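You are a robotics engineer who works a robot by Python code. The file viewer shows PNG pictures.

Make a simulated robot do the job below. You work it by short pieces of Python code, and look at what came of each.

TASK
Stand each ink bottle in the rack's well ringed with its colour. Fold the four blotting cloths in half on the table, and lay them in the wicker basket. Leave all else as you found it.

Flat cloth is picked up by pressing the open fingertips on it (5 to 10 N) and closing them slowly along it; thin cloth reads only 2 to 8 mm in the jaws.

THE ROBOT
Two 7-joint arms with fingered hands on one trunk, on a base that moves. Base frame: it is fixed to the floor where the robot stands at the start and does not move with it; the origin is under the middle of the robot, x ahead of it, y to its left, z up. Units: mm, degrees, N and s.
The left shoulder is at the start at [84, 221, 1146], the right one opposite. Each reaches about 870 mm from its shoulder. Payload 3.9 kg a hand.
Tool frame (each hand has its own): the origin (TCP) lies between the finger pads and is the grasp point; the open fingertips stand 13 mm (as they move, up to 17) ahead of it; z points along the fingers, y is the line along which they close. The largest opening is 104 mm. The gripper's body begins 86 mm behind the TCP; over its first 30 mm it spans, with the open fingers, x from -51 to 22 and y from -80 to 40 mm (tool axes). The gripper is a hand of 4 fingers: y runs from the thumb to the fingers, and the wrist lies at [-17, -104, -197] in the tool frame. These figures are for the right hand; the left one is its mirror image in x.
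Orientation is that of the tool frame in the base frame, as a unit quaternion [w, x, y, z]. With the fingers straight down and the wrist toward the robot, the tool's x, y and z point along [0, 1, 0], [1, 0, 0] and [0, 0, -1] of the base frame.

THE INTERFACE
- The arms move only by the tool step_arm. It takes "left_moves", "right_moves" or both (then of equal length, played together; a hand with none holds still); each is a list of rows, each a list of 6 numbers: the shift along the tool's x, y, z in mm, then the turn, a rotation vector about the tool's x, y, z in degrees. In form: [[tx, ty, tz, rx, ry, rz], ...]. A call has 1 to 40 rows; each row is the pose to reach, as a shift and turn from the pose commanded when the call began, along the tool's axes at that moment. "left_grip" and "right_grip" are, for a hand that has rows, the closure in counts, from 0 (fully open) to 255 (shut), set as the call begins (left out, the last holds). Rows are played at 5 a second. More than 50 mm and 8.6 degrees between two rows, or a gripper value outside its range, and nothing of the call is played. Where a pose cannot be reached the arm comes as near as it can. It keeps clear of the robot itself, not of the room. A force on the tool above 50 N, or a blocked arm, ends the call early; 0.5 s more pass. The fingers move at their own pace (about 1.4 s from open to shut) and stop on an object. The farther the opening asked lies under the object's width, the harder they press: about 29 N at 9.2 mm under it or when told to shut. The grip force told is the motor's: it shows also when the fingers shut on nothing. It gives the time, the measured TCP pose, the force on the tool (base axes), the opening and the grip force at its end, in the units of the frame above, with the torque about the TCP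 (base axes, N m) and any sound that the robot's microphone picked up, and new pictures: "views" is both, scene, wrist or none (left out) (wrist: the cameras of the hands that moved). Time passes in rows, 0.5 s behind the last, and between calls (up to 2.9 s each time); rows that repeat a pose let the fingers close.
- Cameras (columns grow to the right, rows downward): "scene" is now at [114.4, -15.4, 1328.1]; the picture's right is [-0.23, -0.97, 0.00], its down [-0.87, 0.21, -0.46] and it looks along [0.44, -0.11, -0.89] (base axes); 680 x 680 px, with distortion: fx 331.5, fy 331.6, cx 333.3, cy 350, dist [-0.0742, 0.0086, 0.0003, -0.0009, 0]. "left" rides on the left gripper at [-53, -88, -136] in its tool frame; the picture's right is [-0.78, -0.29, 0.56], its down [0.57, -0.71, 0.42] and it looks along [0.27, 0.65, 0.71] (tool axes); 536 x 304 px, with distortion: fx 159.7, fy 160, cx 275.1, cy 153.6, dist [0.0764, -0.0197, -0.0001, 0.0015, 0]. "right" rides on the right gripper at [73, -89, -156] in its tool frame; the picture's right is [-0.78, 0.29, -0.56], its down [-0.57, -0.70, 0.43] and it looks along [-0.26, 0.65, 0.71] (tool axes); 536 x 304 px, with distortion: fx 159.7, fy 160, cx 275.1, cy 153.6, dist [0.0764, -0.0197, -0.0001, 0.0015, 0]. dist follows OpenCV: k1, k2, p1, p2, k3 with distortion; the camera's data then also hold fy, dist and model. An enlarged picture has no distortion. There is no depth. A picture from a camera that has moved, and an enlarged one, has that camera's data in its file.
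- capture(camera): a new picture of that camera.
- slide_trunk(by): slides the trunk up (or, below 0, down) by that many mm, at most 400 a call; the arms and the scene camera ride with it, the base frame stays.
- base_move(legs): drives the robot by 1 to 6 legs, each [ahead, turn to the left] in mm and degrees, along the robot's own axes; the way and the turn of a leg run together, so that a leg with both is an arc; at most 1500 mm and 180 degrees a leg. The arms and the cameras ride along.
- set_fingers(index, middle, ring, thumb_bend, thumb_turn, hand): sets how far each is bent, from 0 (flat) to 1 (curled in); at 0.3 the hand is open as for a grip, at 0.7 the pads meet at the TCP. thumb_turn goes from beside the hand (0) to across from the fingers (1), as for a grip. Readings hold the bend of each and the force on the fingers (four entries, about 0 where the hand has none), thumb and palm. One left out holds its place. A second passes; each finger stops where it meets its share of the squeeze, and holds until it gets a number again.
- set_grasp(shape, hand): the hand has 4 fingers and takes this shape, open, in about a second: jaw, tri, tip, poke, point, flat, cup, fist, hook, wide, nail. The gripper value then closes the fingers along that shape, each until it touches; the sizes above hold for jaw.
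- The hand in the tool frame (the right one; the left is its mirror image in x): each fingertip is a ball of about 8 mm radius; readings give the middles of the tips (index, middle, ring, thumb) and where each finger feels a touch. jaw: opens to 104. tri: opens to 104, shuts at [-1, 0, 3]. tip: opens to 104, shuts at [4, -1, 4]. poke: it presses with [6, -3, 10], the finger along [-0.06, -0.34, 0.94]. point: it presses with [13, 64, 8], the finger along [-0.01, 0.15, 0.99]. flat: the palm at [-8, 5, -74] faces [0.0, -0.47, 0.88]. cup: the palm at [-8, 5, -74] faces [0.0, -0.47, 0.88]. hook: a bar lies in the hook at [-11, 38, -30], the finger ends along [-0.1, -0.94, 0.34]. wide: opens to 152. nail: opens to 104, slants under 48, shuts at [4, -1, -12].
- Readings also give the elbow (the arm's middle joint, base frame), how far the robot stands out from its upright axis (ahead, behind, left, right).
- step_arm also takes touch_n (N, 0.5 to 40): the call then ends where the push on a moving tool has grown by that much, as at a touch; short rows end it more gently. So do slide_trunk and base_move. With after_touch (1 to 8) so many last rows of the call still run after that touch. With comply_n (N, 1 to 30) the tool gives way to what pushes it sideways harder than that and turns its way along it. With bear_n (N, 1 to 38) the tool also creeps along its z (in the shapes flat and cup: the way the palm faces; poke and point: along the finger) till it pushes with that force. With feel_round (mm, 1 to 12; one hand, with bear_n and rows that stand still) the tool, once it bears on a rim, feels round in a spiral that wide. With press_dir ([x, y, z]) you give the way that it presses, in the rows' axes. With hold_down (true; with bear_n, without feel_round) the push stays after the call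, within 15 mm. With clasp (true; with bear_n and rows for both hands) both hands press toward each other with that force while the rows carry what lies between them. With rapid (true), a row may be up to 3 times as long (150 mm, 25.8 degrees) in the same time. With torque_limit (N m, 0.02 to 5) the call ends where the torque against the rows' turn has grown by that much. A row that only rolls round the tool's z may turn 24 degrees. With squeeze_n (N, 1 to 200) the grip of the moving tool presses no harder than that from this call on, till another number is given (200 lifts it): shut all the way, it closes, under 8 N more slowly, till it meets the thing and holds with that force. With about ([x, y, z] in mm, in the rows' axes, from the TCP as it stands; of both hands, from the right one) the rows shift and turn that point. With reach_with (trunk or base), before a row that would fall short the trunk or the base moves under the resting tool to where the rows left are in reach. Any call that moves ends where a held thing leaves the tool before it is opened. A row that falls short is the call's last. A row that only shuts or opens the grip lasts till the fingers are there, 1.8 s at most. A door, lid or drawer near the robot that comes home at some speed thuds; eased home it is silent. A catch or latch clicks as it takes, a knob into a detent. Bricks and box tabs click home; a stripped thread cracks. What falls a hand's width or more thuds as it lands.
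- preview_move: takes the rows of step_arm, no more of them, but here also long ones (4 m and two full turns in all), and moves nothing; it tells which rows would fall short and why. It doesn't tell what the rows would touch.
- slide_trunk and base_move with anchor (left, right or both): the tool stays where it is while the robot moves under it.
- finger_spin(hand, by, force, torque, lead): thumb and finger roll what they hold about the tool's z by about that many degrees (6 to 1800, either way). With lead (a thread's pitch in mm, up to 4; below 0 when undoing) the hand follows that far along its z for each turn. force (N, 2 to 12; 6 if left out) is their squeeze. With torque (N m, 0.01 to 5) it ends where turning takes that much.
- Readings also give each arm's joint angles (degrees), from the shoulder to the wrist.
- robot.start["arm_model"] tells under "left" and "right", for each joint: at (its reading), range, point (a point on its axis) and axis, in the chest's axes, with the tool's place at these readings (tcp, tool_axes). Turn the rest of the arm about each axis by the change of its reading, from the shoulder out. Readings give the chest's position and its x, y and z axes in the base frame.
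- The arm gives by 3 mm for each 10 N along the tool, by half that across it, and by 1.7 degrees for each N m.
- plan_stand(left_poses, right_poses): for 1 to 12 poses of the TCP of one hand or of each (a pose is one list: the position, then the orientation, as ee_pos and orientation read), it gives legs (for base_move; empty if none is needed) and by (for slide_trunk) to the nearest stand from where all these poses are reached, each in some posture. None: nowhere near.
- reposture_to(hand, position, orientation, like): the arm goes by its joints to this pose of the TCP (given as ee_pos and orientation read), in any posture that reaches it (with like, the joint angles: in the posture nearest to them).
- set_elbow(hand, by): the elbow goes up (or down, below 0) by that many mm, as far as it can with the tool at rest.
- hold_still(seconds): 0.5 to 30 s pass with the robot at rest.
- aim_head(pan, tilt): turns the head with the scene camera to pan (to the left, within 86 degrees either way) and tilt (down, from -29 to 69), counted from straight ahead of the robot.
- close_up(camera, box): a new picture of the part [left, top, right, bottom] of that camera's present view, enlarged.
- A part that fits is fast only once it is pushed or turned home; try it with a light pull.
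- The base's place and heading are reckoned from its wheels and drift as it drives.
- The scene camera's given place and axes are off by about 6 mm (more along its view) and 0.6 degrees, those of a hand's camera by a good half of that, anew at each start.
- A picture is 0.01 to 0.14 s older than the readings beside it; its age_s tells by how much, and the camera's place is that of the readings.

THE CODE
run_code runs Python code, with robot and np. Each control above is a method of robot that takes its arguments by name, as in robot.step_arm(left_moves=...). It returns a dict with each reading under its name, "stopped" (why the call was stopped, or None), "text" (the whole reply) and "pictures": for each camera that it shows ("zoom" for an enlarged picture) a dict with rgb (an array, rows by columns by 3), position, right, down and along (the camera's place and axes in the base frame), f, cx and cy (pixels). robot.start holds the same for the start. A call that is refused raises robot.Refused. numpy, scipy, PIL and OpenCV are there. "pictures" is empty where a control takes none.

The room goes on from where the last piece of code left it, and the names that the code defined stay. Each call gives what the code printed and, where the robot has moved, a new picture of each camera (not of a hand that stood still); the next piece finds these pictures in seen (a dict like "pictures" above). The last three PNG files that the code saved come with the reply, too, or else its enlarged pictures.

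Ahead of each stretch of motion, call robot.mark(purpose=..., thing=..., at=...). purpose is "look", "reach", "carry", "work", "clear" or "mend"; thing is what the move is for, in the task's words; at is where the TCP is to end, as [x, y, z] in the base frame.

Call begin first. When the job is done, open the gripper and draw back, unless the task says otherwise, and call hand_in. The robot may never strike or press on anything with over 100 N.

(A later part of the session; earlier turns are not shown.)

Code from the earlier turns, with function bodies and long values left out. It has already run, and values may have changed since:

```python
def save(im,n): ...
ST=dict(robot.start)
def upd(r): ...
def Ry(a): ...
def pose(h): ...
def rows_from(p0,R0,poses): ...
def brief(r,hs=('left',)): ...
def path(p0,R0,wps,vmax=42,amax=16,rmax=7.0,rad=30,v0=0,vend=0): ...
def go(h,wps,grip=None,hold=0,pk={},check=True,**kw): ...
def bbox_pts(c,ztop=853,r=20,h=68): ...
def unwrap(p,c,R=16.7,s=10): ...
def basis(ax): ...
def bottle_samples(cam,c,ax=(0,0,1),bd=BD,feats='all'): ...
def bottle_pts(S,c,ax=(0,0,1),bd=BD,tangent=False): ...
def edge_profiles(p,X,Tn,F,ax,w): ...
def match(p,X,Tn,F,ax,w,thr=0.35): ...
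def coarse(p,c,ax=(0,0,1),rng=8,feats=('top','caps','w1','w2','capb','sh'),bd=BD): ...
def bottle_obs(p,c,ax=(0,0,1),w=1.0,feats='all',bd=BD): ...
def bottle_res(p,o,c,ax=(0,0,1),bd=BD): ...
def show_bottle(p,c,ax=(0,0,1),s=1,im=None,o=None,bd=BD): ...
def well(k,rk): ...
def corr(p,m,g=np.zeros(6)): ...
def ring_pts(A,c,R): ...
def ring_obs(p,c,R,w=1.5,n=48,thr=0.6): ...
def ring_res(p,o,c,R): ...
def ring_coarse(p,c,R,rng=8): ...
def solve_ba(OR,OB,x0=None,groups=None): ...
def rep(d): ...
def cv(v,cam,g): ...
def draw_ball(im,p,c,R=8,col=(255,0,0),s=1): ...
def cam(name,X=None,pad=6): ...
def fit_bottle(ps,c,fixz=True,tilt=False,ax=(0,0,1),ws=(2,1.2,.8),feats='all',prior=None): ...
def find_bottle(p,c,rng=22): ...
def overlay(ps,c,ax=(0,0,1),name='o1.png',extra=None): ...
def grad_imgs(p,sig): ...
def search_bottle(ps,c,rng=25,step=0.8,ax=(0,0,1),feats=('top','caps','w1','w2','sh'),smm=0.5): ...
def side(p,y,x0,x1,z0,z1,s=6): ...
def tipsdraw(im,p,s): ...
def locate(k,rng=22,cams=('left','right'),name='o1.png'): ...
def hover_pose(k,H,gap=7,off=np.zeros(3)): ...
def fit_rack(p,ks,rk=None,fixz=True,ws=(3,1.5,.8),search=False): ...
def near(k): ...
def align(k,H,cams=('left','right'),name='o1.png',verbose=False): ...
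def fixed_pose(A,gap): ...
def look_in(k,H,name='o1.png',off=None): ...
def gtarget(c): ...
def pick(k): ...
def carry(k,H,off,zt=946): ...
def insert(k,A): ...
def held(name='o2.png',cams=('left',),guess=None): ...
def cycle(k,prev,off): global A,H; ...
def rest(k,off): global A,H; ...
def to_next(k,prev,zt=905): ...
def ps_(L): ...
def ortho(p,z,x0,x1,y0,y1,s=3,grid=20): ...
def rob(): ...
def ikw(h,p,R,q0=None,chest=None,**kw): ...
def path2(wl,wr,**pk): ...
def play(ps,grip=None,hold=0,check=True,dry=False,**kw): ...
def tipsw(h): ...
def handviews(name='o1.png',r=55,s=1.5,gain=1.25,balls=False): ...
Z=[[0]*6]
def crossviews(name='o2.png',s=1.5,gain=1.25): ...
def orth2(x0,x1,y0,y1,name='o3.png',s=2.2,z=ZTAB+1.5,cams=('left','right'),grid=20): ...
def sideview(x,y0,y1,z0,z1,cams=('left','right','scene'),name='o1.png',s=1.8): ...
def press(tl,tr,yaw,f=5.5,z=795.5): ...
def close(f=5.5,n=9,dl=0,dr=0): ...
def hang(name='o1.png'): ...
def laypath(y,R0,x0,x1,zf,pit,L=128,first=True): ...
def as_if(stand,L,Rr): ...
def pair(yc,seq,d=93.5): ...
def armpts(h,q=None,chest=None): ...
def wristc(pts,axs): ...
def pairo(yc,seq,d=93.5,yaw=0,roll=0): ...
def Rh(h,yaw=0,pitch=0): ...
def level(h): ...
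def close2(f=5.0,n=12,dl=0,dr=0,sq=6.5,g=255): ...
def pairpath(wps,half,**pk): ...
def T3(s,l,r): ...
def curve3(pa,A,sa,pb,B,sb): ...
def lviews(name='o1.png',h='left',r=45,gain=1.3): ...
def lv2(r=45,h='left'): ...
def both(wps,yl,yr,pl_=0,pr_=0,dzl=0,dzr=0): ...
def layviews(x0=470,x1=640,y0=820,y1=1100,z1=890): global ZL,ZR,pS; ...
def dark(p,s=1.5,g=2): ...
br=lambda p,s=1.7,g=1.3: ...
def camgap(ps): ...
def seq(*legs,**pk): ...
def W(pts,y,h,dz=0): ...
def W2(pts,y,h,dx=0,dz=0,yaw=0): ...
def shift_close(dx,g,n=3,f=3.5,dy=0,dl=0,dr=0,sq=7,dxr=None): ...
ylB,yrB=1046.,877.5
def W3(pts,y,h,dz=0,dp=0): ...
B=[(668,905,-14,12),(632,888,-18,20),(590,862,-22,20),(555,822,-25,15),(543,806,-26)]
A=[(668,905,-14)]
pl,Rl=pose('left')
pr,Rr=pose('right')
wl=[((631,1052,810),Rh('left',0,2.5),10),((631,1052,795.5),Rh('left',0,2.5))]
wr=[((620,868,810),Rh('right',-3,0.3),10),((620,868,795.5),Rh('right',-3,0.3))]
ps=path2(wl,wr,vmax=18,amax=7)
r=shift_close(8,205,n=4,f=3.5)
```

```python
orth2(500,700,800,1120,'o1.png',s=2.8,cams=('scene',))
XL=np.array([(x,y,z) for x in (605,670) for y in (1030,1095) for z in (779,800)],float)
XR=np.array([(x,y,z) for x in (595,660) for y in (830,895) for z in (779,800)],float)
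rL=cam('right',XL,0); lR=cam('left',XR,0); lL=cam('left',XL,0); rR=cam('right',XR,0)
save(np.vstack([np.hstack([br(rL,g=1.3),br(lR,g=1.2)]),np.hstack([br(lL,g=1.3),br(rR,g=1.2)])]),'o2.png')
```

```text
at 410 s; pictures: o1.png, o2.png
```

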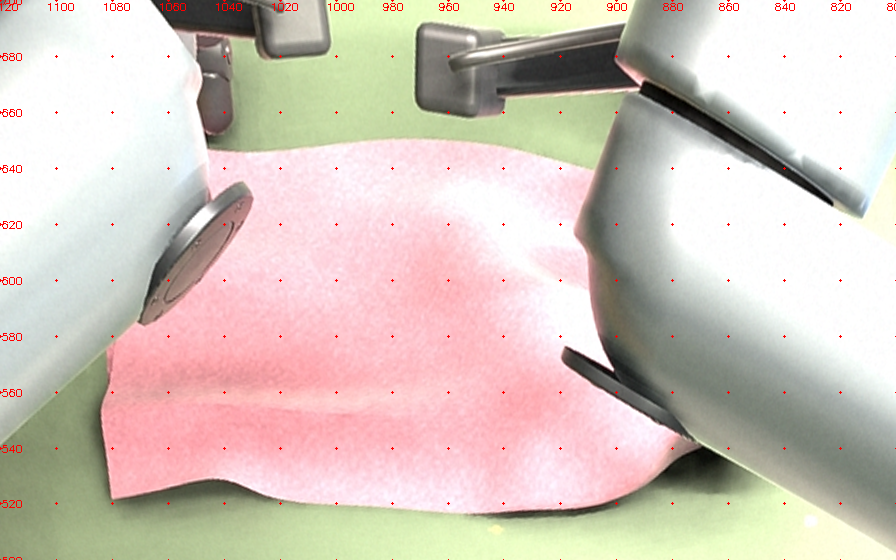

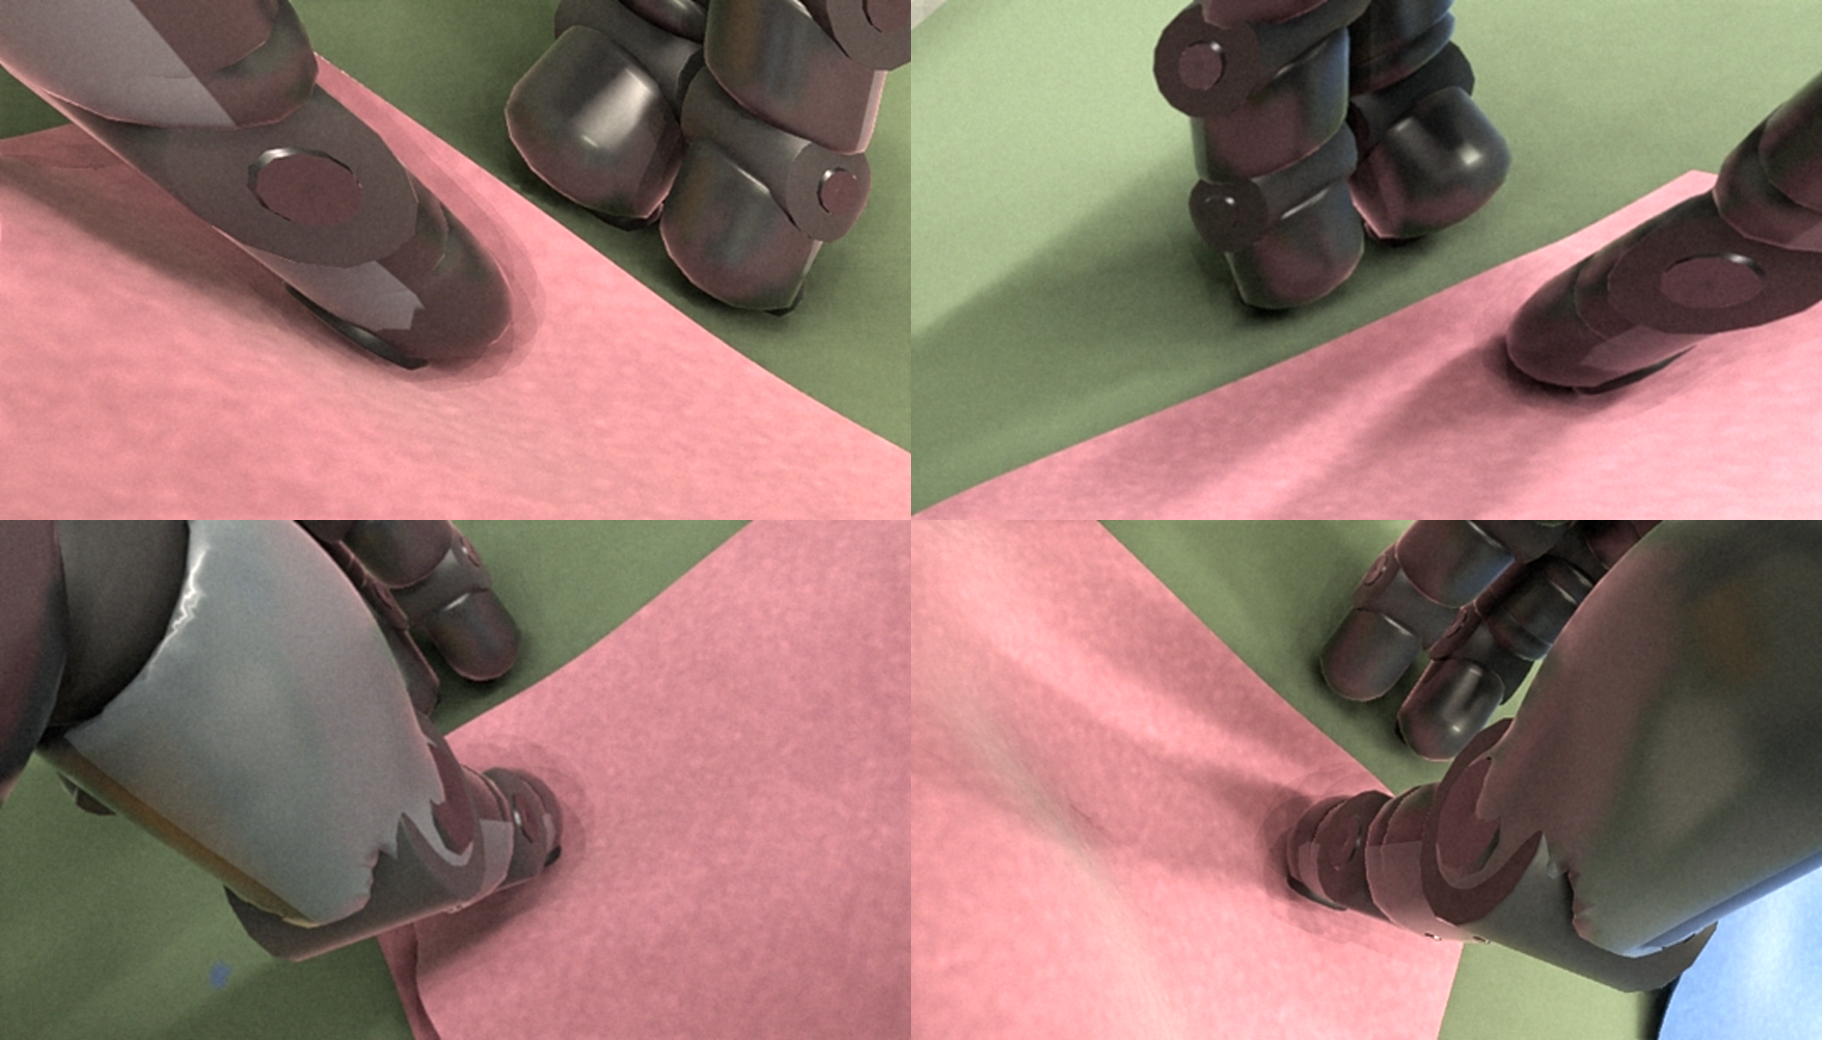

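```python
pl,Rl=pose('left'); pr,Rr=pose('right')
RL=Rh('left',0,1.0); RR=Rh('right',-5,1.0)
wl=[(pl+[0,0,10],Rl,4),((625,1052,803),RL,4),((625,1052,795),RL)]
wr=[(pr+[0,0,10],Rr,4),((607.5,868,803),RR,4),((607.5,868,795),RR)]
ps=path2(wl,wr,vmax=10,amax=6)
play(ps,grip=198)
r=upd(robot.step_arm(left_moves=Z*4,right_moves=Z*4,bear_n=5)); brief(r,('left','right')); print(level('left'),level('right'))
crossviews('o2.png',gain=1.15); orth2(500,700,800,1120,'o1.png',s=2.8)
```

```text
t=413.1 stopped=None
 left: pos [625.8, 1051.3, 791.4] q [0.001, 0.706, 0.708, -0.015] F [1.4, 0.9, 4.6] M [0.07, 0.0, -0.01] w 24.6 gf 0.0
   tips [[-8.9, 18.7, 3.8], [10.8, 19.5, 4.6], [29.6, -6.8, -53.8], [-0.3, -19.8, 4.1]] ff [0.1, 2.4, 0.0, 0.0, 0.0, 0.0] j [35.6, 29.3, -54.7, 84.0, 19.5, -57.0, 51.3]
 right: pos [609.0, 868.1, 792.6] q [-0.016, 0.736, 0.677, 0.005] F [1.2, -1.1, 6.3] M [0.02, -0.02, 0.04] w 23.4 gf 0.0
   tips [[7.6, 18.9, 4.3], [-10.5, 19.1, 4.7], [-30.6, -6.5, -54.4], [0.4, -21.1, 3.2]] ff [0.1, 0.0, 0.0, 0.1, 0.0, 0.2] j [22.6, 25.4, -46.5, 93.4, 1.0, -73.7, 69.3]
  left_mean force: [0.48, 0.43, 2.78]
  left_touch: [None, [15.3, 16.7, 12.1], None, None]
  right_mean force: [1.18, -0.74, 3.44]
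  left joints allow a turn about the tool's z of: [90.0, -20.0]
  right joints allow a turn about the tool's z of: [30.0, -150.0]
-3.7 0.9
at 413 s; pictures: scene, right, left, o2.png, o1.png
```

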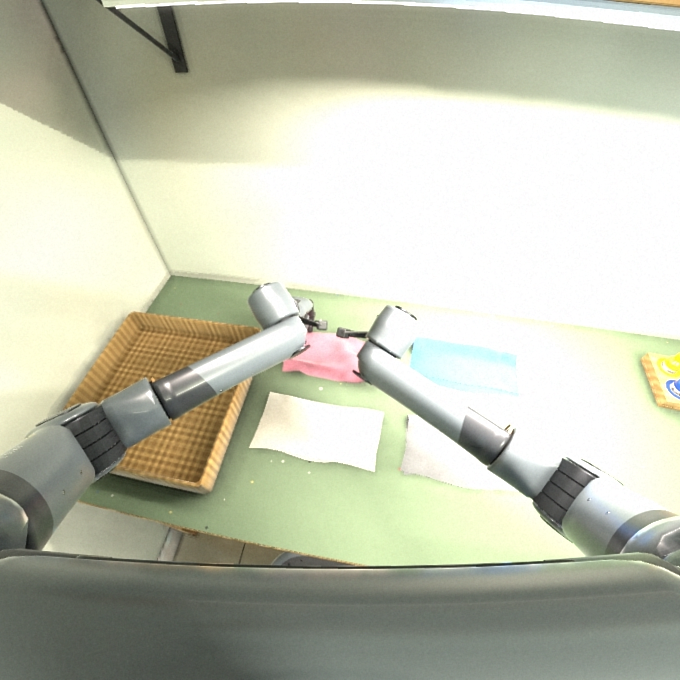

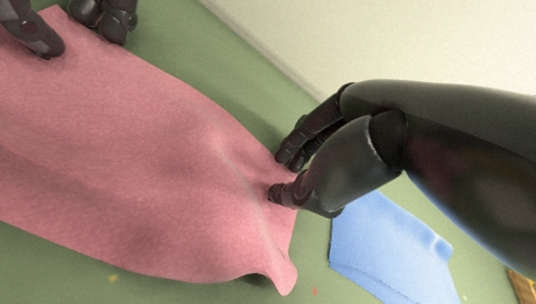

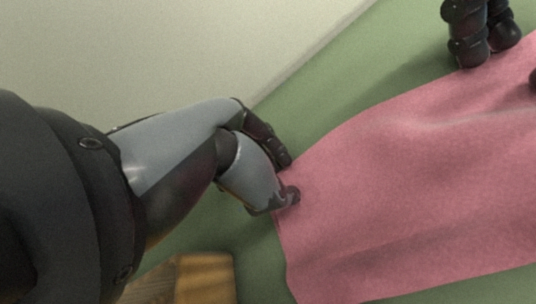

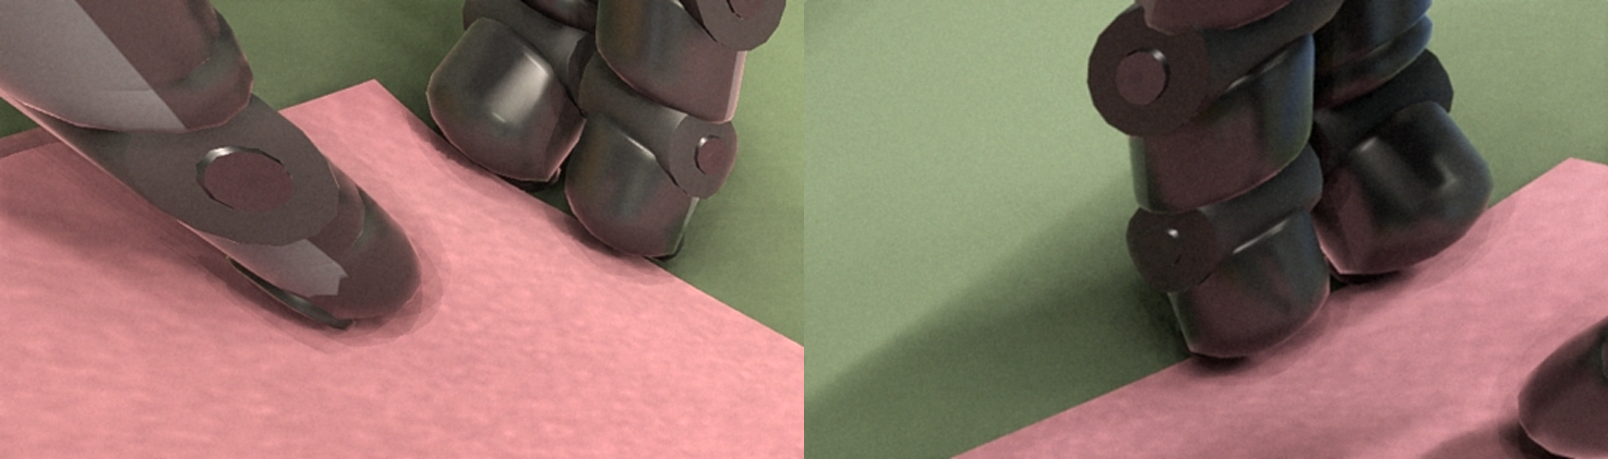

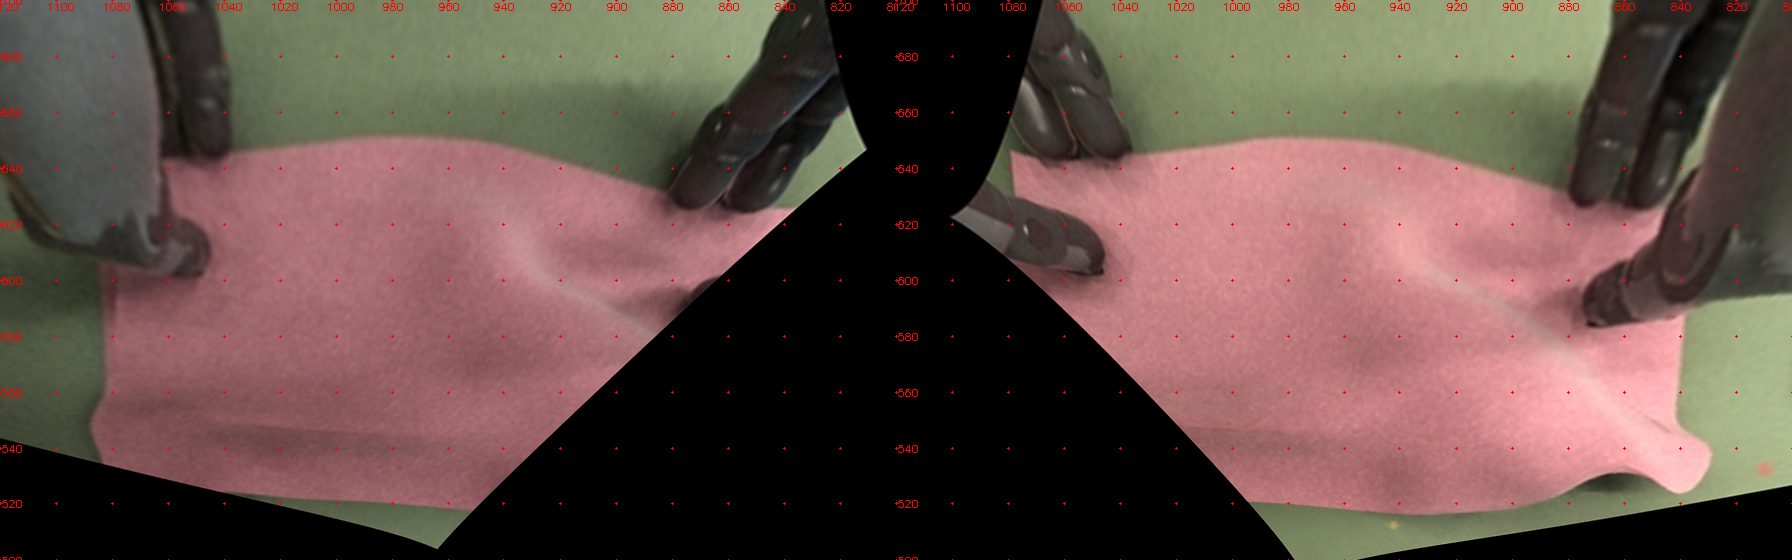

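```python
r=shift_close(-5,226,n=4,f=5,sq=6); print(ST['stopped'],ST['left_fingertips'],ST['right_fingertips'],level('left'),level('right'))
crossviews('o2.png',gain=1.15); orth2(500,700,800,1120,'o1.png',s=2.8)
```

```text
None [[-7.9, 10.7, 3.7], [11.2, 13.1, 3.5], [29.3, -5.9, -59.4], [-0.8, -9.8, 0.6]] [[7.7, 8.2, 2.6], [-10.8, 10.9, 3.3], [-29.9, -6.9, -60.4], [0.4, -8.8, 0.9]] 2.7 -13.8
at 415 s; pictures: scene, right, left, o2.png, o1.png
```

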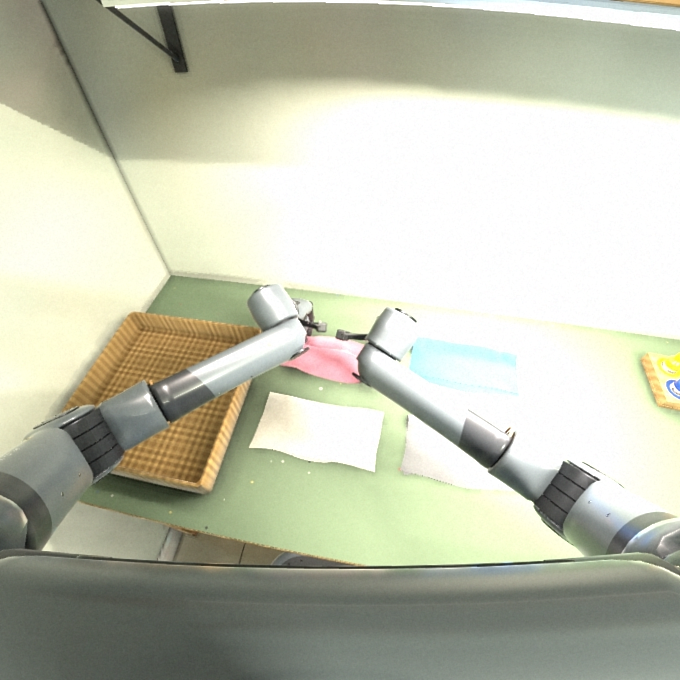

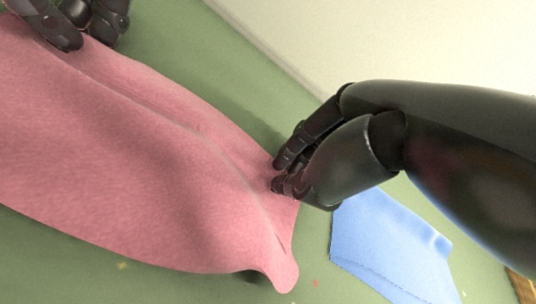

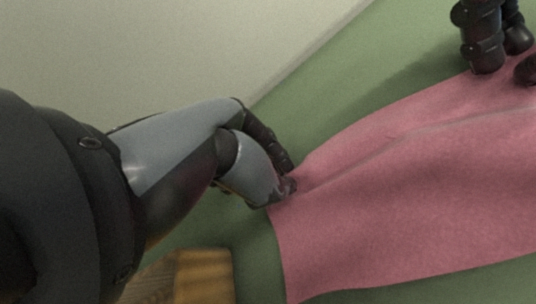

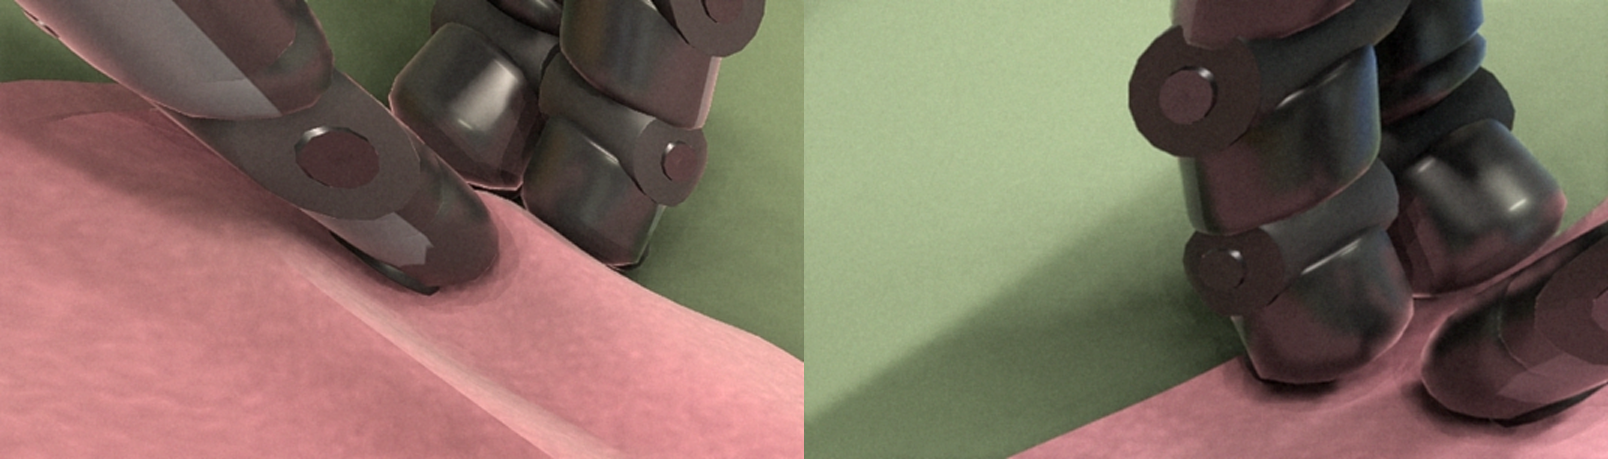

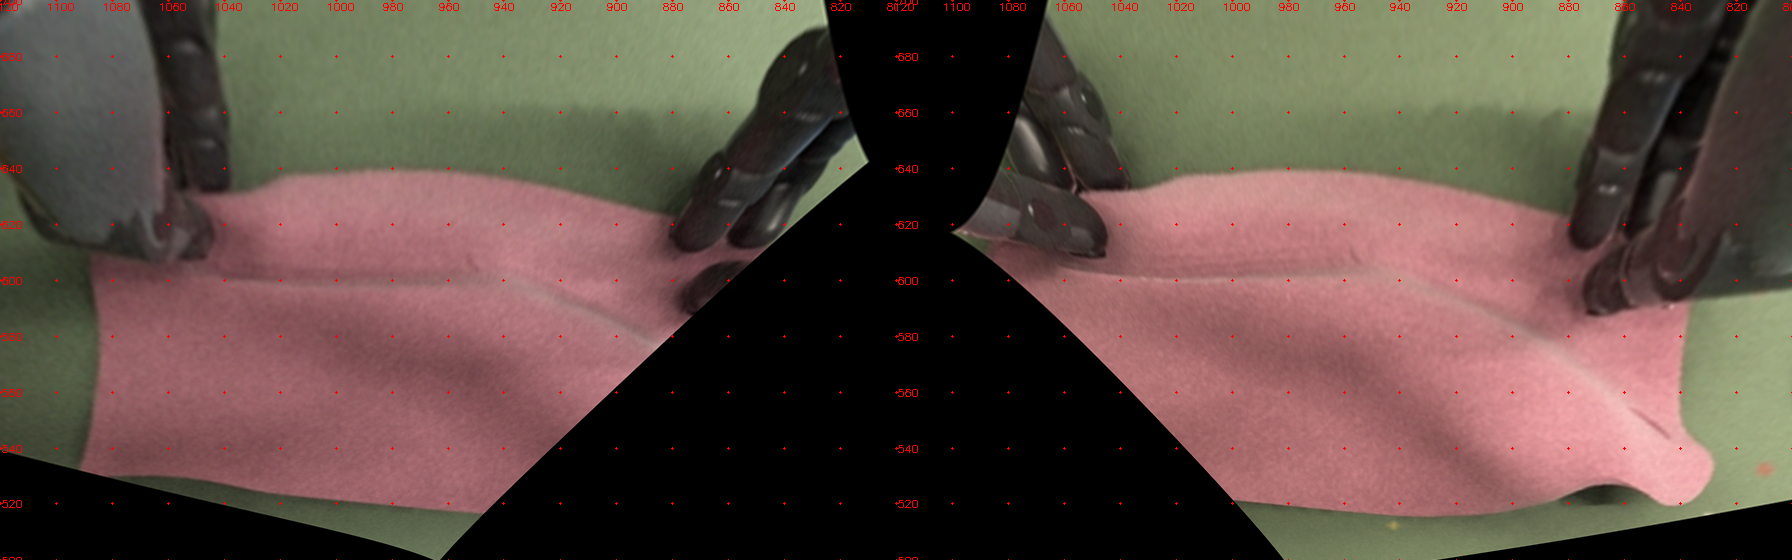

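```python
pl,Rl=pose('left'); pr,Rr=pose('right')
play(path2([(pl+[1,0,14],Rl)],[(pr+[1,0,14],Rr)],vmax=12,amax=8))
RL=Rh('left',0,0); RR=Rh('right',-5,0)
r=play(path2([((604,1052,815),RL)],[((592,858,815),RR)],vmax=8,amax=5),grip=128); brief(r,('left','right'))
orth2(500,700,800,1120,'o1.png',s=2.8)
```

```text
t=417.6 stopped=None
 left: pos [603.6, 1051.7, 814.6] q [0.005, 0.705, 0.709, -0.01] F [-0.1, 0.1, 0.0] M [-0.01, -0.02, 0.0] w 50.1 gf 0.1
   tips [[-10.0, 33.0, 3.5], [10.8, 33.8, 3.9], [29.5, -7.0, -53.3], [0.0, -34.7, 2.6]] ff [0.0, 0.0, 0.1, 0.1, 0.0, 0.0] j [32.5, 32.8, -53.1, 93.5, 17.8, -61.5, 52.6]
 right: pos [591.3, 857.1, 815.8] q [-0.013, 0.736, 0.677, 0.005] F [0.4, -0.6, -0.1] M [0.07, 0.04, 0.03] w 51.4 gf 0.0
   tips [[9.9, 33.3, 4.0], [-11.2, 32.5, 3.9], [-30.4, -7.2, -54.0], [0.4, -35.0, 2.3]] ff [0.0, 0.1, 0.0, 0.0, 0.1, 0.0] j [19.7, 27.6, -45.1, 101.3, 0.4, -78.1, 68.2]
  left joints allow a turn about the tool's z of: [110.0, -30.0]
  right joints allow a turn about the tool's z of: [40.0, -240.0]
at 418 s; pictures: scene, right, left, o1.png
```

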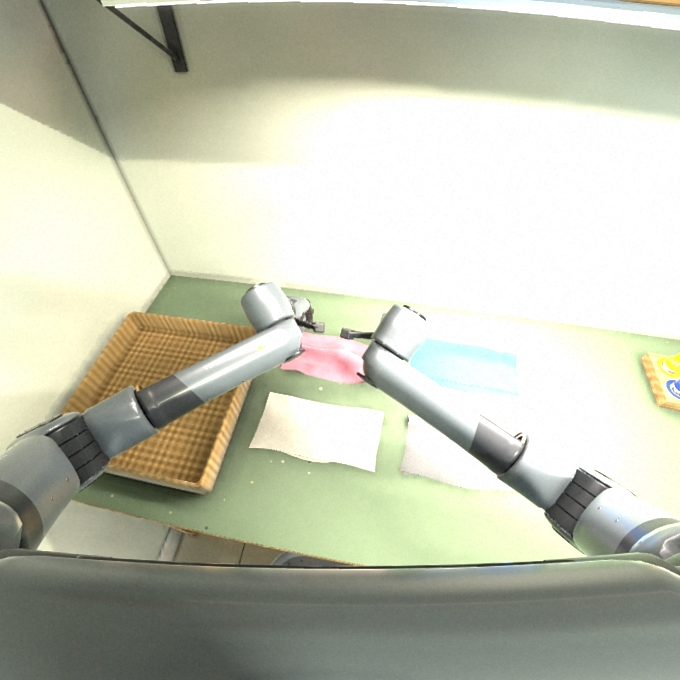

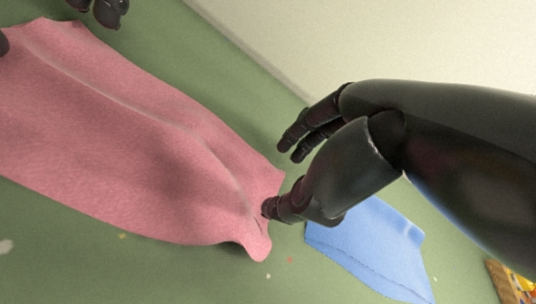

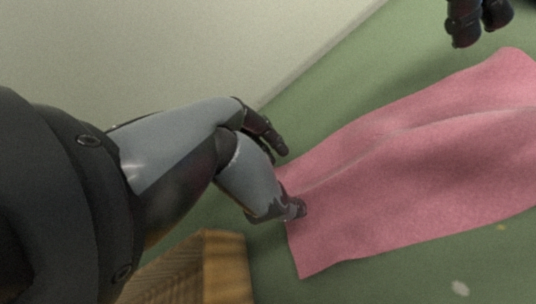

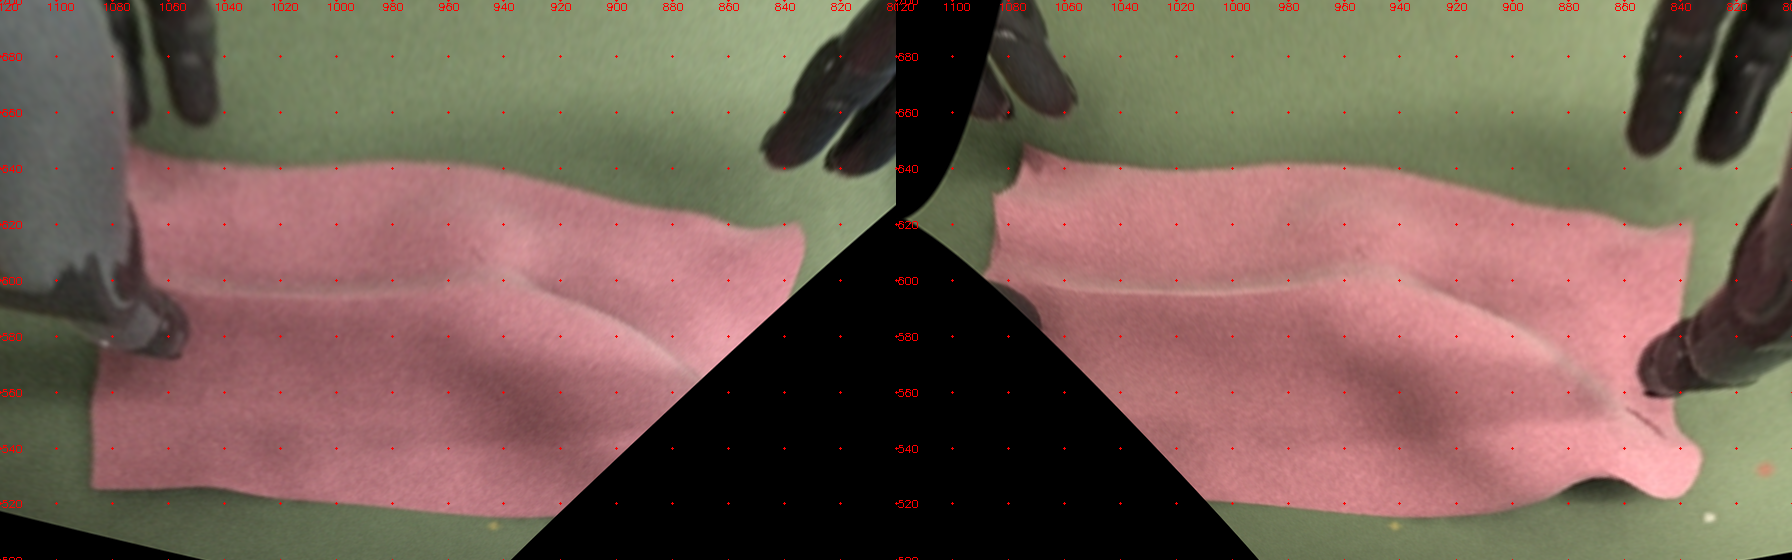

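```python
brief(ST,('left','right'))
layviews(480,720,800,1120,800)
orth2(480,720,800,1120,'o4.png',s=2.0,cams=('left','scene','right'))
```

```text
t=417.6 stopped=None
 left: pos [603.6, 1051.7, 814.6] q [0.005, 0.705, 0.709, -0.01] F [-0.1, 0.1, 0.0] M [-0.01, -0.02, 0.0] w 50.1 gf 0.1
   tips [[-10.0, 33.0, 3.5], [10.8, 33.8, 3.9], [29.5, -7.0, -53.3], [0.0, -34.7, 2.6]] ff [0.0, 0.0, 0.1, 0.1, 0.0, 0.0] j [32.5, 32.8, -53.1, 93.5, 17.8, -61.5, 52.6]
 right: pos [591.3, 857.1, 815.8] q [-0.013, 0.736, 0.677, 0.005] F [0.4, -0.6, -0.1] M [0.07, 0.04, 0.03] w 51.4 gf 0.0
   tips [[9.9, 33.3, 4.0], [-11.2, 32.5, 3.9], [-30.4, -7.2, -54.0], [0.4, -35.0, 2.3]] ff [0.0, 0.1, 0.0, 0.0, 0.1, 0.0] j [19.7, 27.6, -45.1, 101.3, 0.4, -78.1, 68.2]
  left joints allow a turn about the tool's z of: [110.0, -30.0]
  left_mean force: [0.48, 0.43, 2.78]
  left_touch: [None, [16.3, 9.6, 11.2], None, None]
  right_mean force: [1.18, -0.74, 3.44]
  stopped in row 8 (left hand): the force on the tool changed by as much as was asked; the commanded pose now lies on the row's line, as far along as the tool got
  right joints allow a turn about the tool's z of: [40.0, -240.0]
  stopped in row 5 (left hand): the held thing left the tool; the commanded pose is now the measured one
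  right_touch: [None, [-16.1, 14.8, 11.7], None, None]
  stopped in row 4 (right hand): the held thing left the tool; the commanded pose is now the measured one
  stopped in row 1 (left hand): the held thing left the tool; the commanded pose is now the measured one
  stopped in row 4 (left hand): the held thing left the tool; the commanded pose is now the measured one
  stopped in row 3 (right hand): the held thing left the tool; the commanded pose is now the measured one
at 418 s; pictures: o1.png, o2.png, o4.png
```

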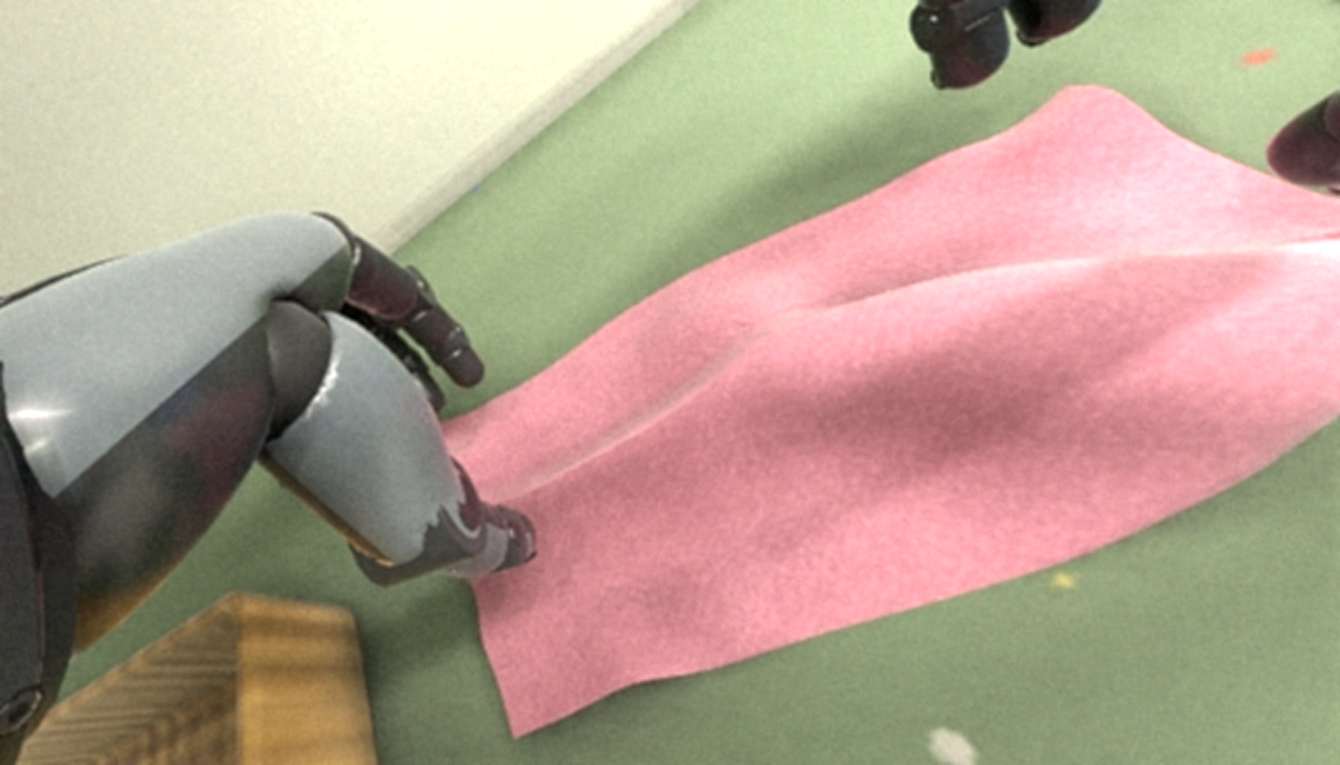

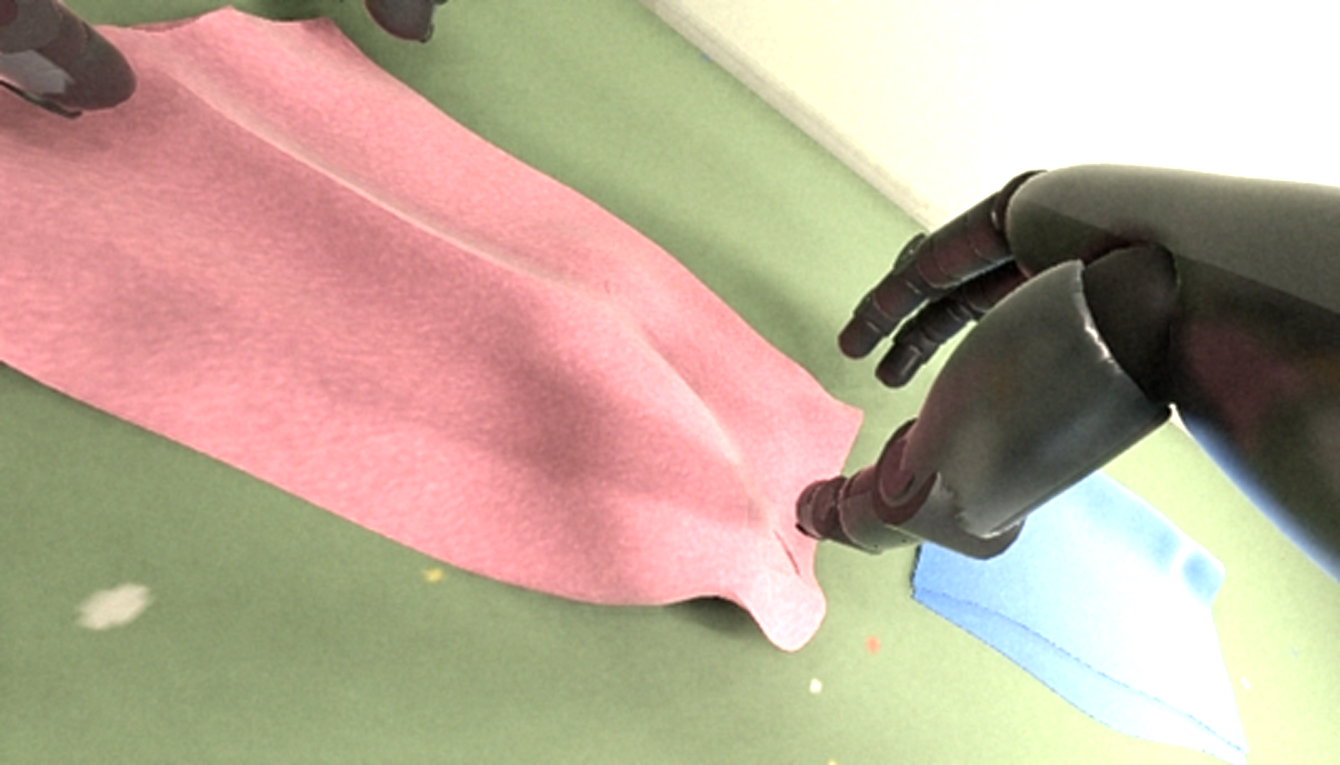

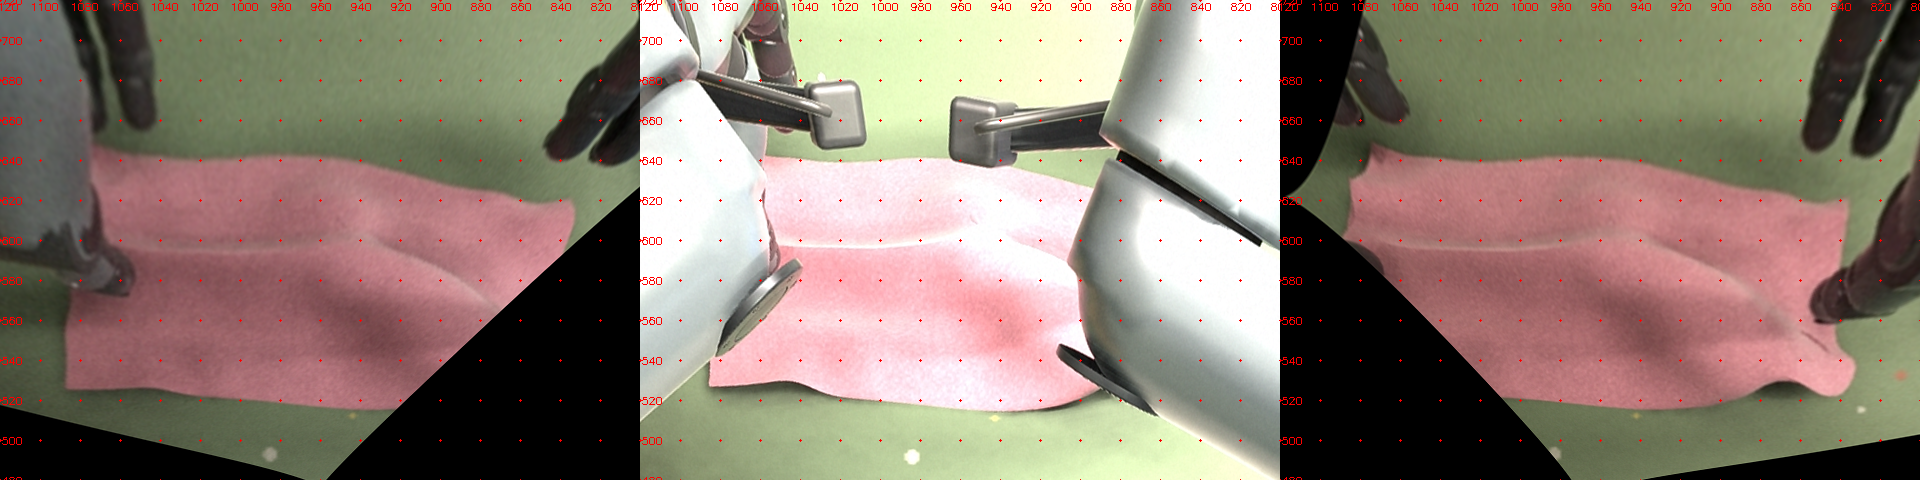

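```python
robot.mark(purpose='mend',thing='pink blotting cloth',at=[602.,1052.,792.])
RL=Rh('left',0,-0.5); RR=Rh('right',0,-0.5)
wl=[((602,1052,805),RL,5),((602,1052,795.5),RL)]
wr=[((587,855,806),RR,5),((587,855,795.5),RR)]
ps=path2(wl,wr,vmax=10,amax=6)
play(ps,left_grip=128,right_grip=158)
r=upd(robot.step_arm(left_moves=Z*4,right_moves=Z*4,bear_n=6)); brief(r,('left','right')); print(level('left'),level('right'))
print(tipsw('left').round(1),tipsw('right').round(1))
crossviews('o2.png',gain=1.15); orth2(500,700,800,1120,'o1.png',s=2.8)
```

```text
t=420.1 stopped=None
 left: pos [601.9, 1052.0, 791.1] q [0.007, 0.708, 0.706, -0.006] F [0.2, 0.4, 6.6] M [0.03, 0.16, 0.01] w 50.3 gf 0.0
   tips [[-10.0, 33.0, 3.5], [10.8, 33.8, 3.9], [29.5, -7.0, -53.3], [0.0, -34.7, 2.6]] ff [0.1, 0.0, 0.1, 0.1, 0.1, 0.0] j [31.3, 31.5, -54.1, 90.2, 15.8, -57.9, 52.7]
 right: pos [587.0, 855.5, 792.4] q [-0.007, 0.711, 0.703, 0.014] F [0.3, -1.0, 6.4] M [0.07, 0.2, 0.04] w 38.7 gf 0.0
   tips [[9.0, 27.6, 4.1], [-11.5, 27.4, 3.3], [-30.4, -7.2, -54.0], [0.5, -28.2, 3.1]] ff [0.1, 0.0, 0.0, 0.0, 0.0, 0.0] j [17.7, 28.9, -46.5, 99.9, -0.6, -71.4, 66.6]
  left_mean force: [0.09, 0.18, 3.55]
  right_mean force: [0.37, -0.67, 3.96]
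  left joints allow a turn about the tool's z of: [110.0, -40.0]
  right joints allow a turn about the tool's z of: [40.0, -230.0]
-24.6 -31.8
[[ 634.9 1041.8  787.8]
 [ 635.7 1062.6  787.1]
 [ 567.2 1052.   788.5]] [[614.7 864.3 788.8]
 [614.3 843.8 789. ]
 [558.8 856.4 789. ]]
at 420 s; pictures: scene, right, left, o2.png, o1.png
```

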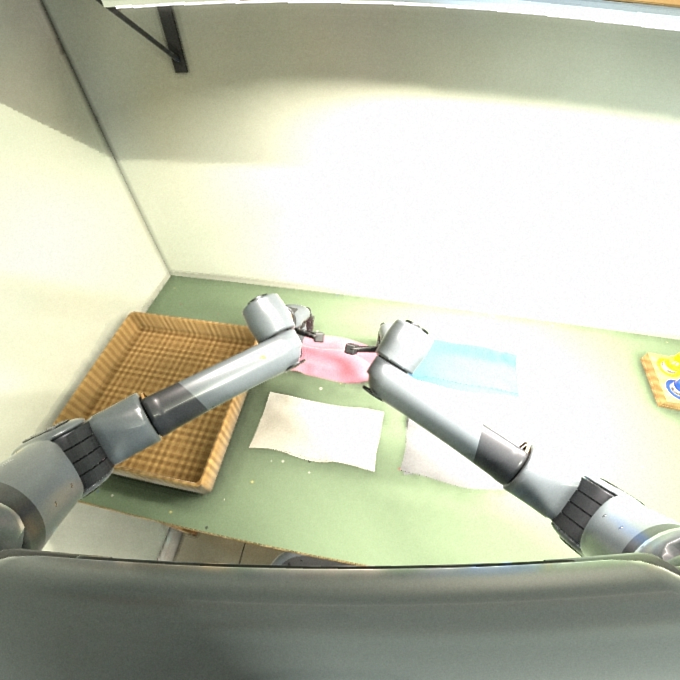

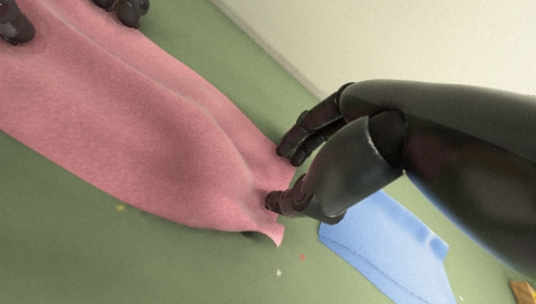

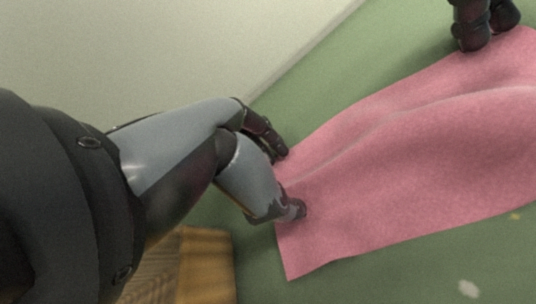

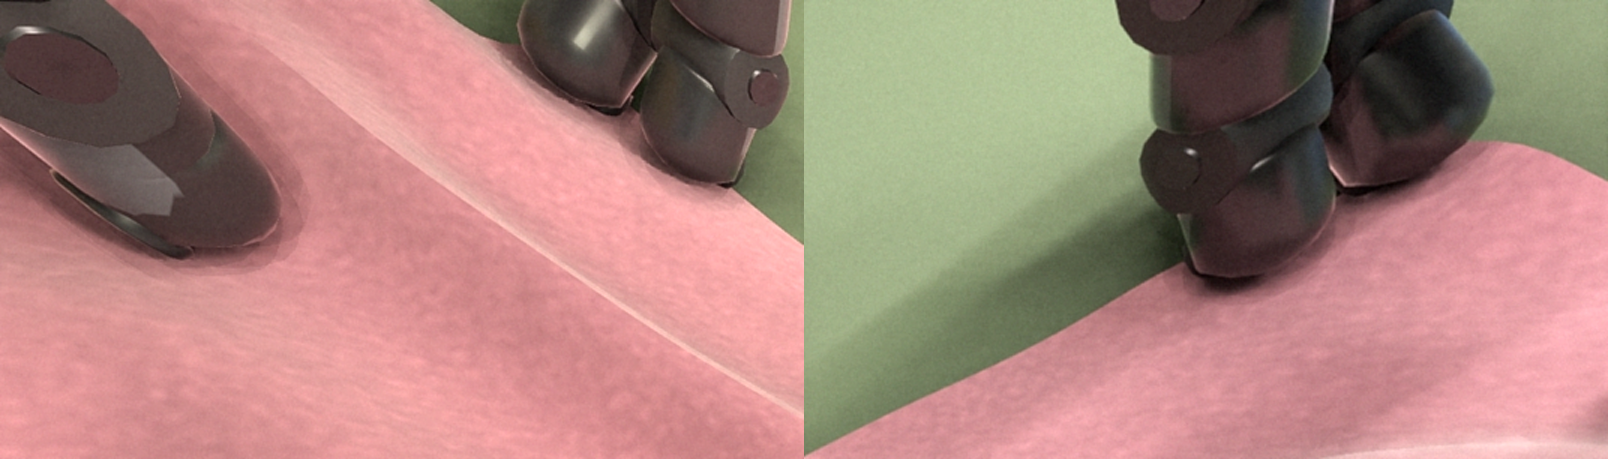

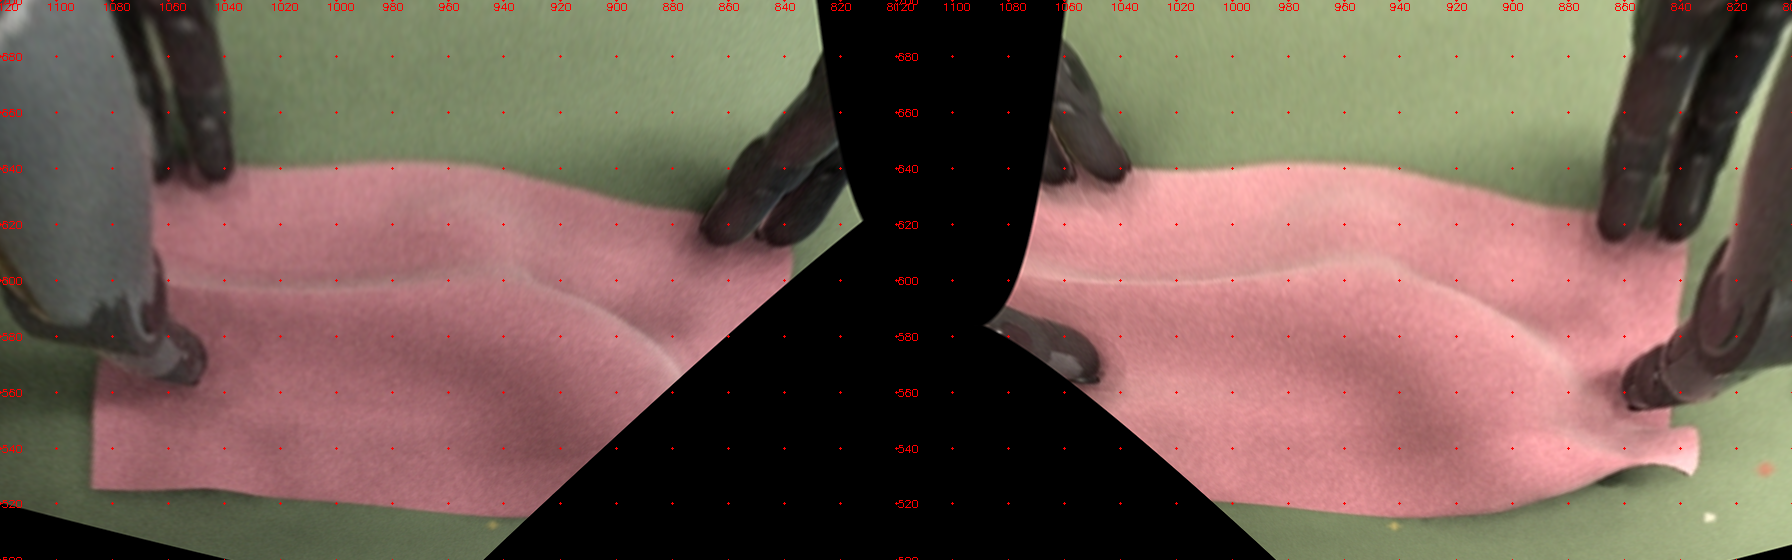

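```python
pl,Rl=pose('left'); pr,Rr=pose('right')
a={'left_moves':rows_from(pl,Rl,[(pl+[-4,0,0],Rl),(pl+[-4,0,0],Ry(0.9)@Rl),(pl+[-4,0,0],Ry(0.9)@Rl)]),
   'right_moves':rows_from(pr,Rr,[(pr,Ry(0.5)@Rr),(pr,Ry(0.9)@Rr),(pr,Ry(0.9)@Rr)])}
r=upd(robot.step_arm(**a,bear_n=6)); print(level('left'),level('right'),ST['left_ft_force'],ST['right_ft_force'])
ll,lr=level('left'),level('right')
if abs(ll+8)<14 and abs(lr+10)<14:
    r=upd(robot.step_arm(left_moves=Z*4,right_moves=Z*4,bear_n=6,left_grip=160,right_grip=186,squeeze_n=5)); 
brief(r,('left','right')); print(level('left'),level('right'))
crossviews('o2.png',gain=1.15); orth2(500,700,800,1120,'o1.png',s=2.8)
```

```text
-3.5 -26.1 [1.3, 0.5, 4.4] [1.2, -1.0, 4.0]
t=421.2 stopped=None
 left: pos [599.0, 1051.5, 791.2] q [0.005, 0.709, 0.705, -0.009] F [1.3, 0.5, 4.4] M [0.04, 0.0, 0.0] w 52.4 gf 0.0
   tips [[-10.2, 34.1, 3.3], [10.8, 33.8, 3.9], [29.5, -7.0, -53.3], [-1.3, -34.7, 3.2]] ff [0.0, 0.1, 0.0, 0.0, 0.0, 0.0] j [30.9, 31.9, -54.0, 91.1, 16.0, -58.4, 52.6]
 right: pos [587.5, 855.3, 792.0] q [-0.012, 0.708, 0.706, 0.008] F [1.2, -1.0, 4.0] M [0.06, 0.09, 0.06] w 39.5 gf 0.0
   tips [[9.0, 27.6, 4.1], [-10.9, 28.0, 3.0], [-30.4, -7.2, -54.0], [0.5, -28.2, 3.1]] ff [0.1, 0.0, 0.1, 0.1, 0.0, 0.0] j [18.0, 29.0, -46.3, 99.8, 0.6, -71.6, 65.7]
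  left joints allow a turn about the tool's z of: [110.0, -40.0]
  right joints allow a turn about the tool's z of: [40.0, -230.0]
-3.5 -26.1
at 421 s; pictures: scene, left, o2.png, o1.png
```

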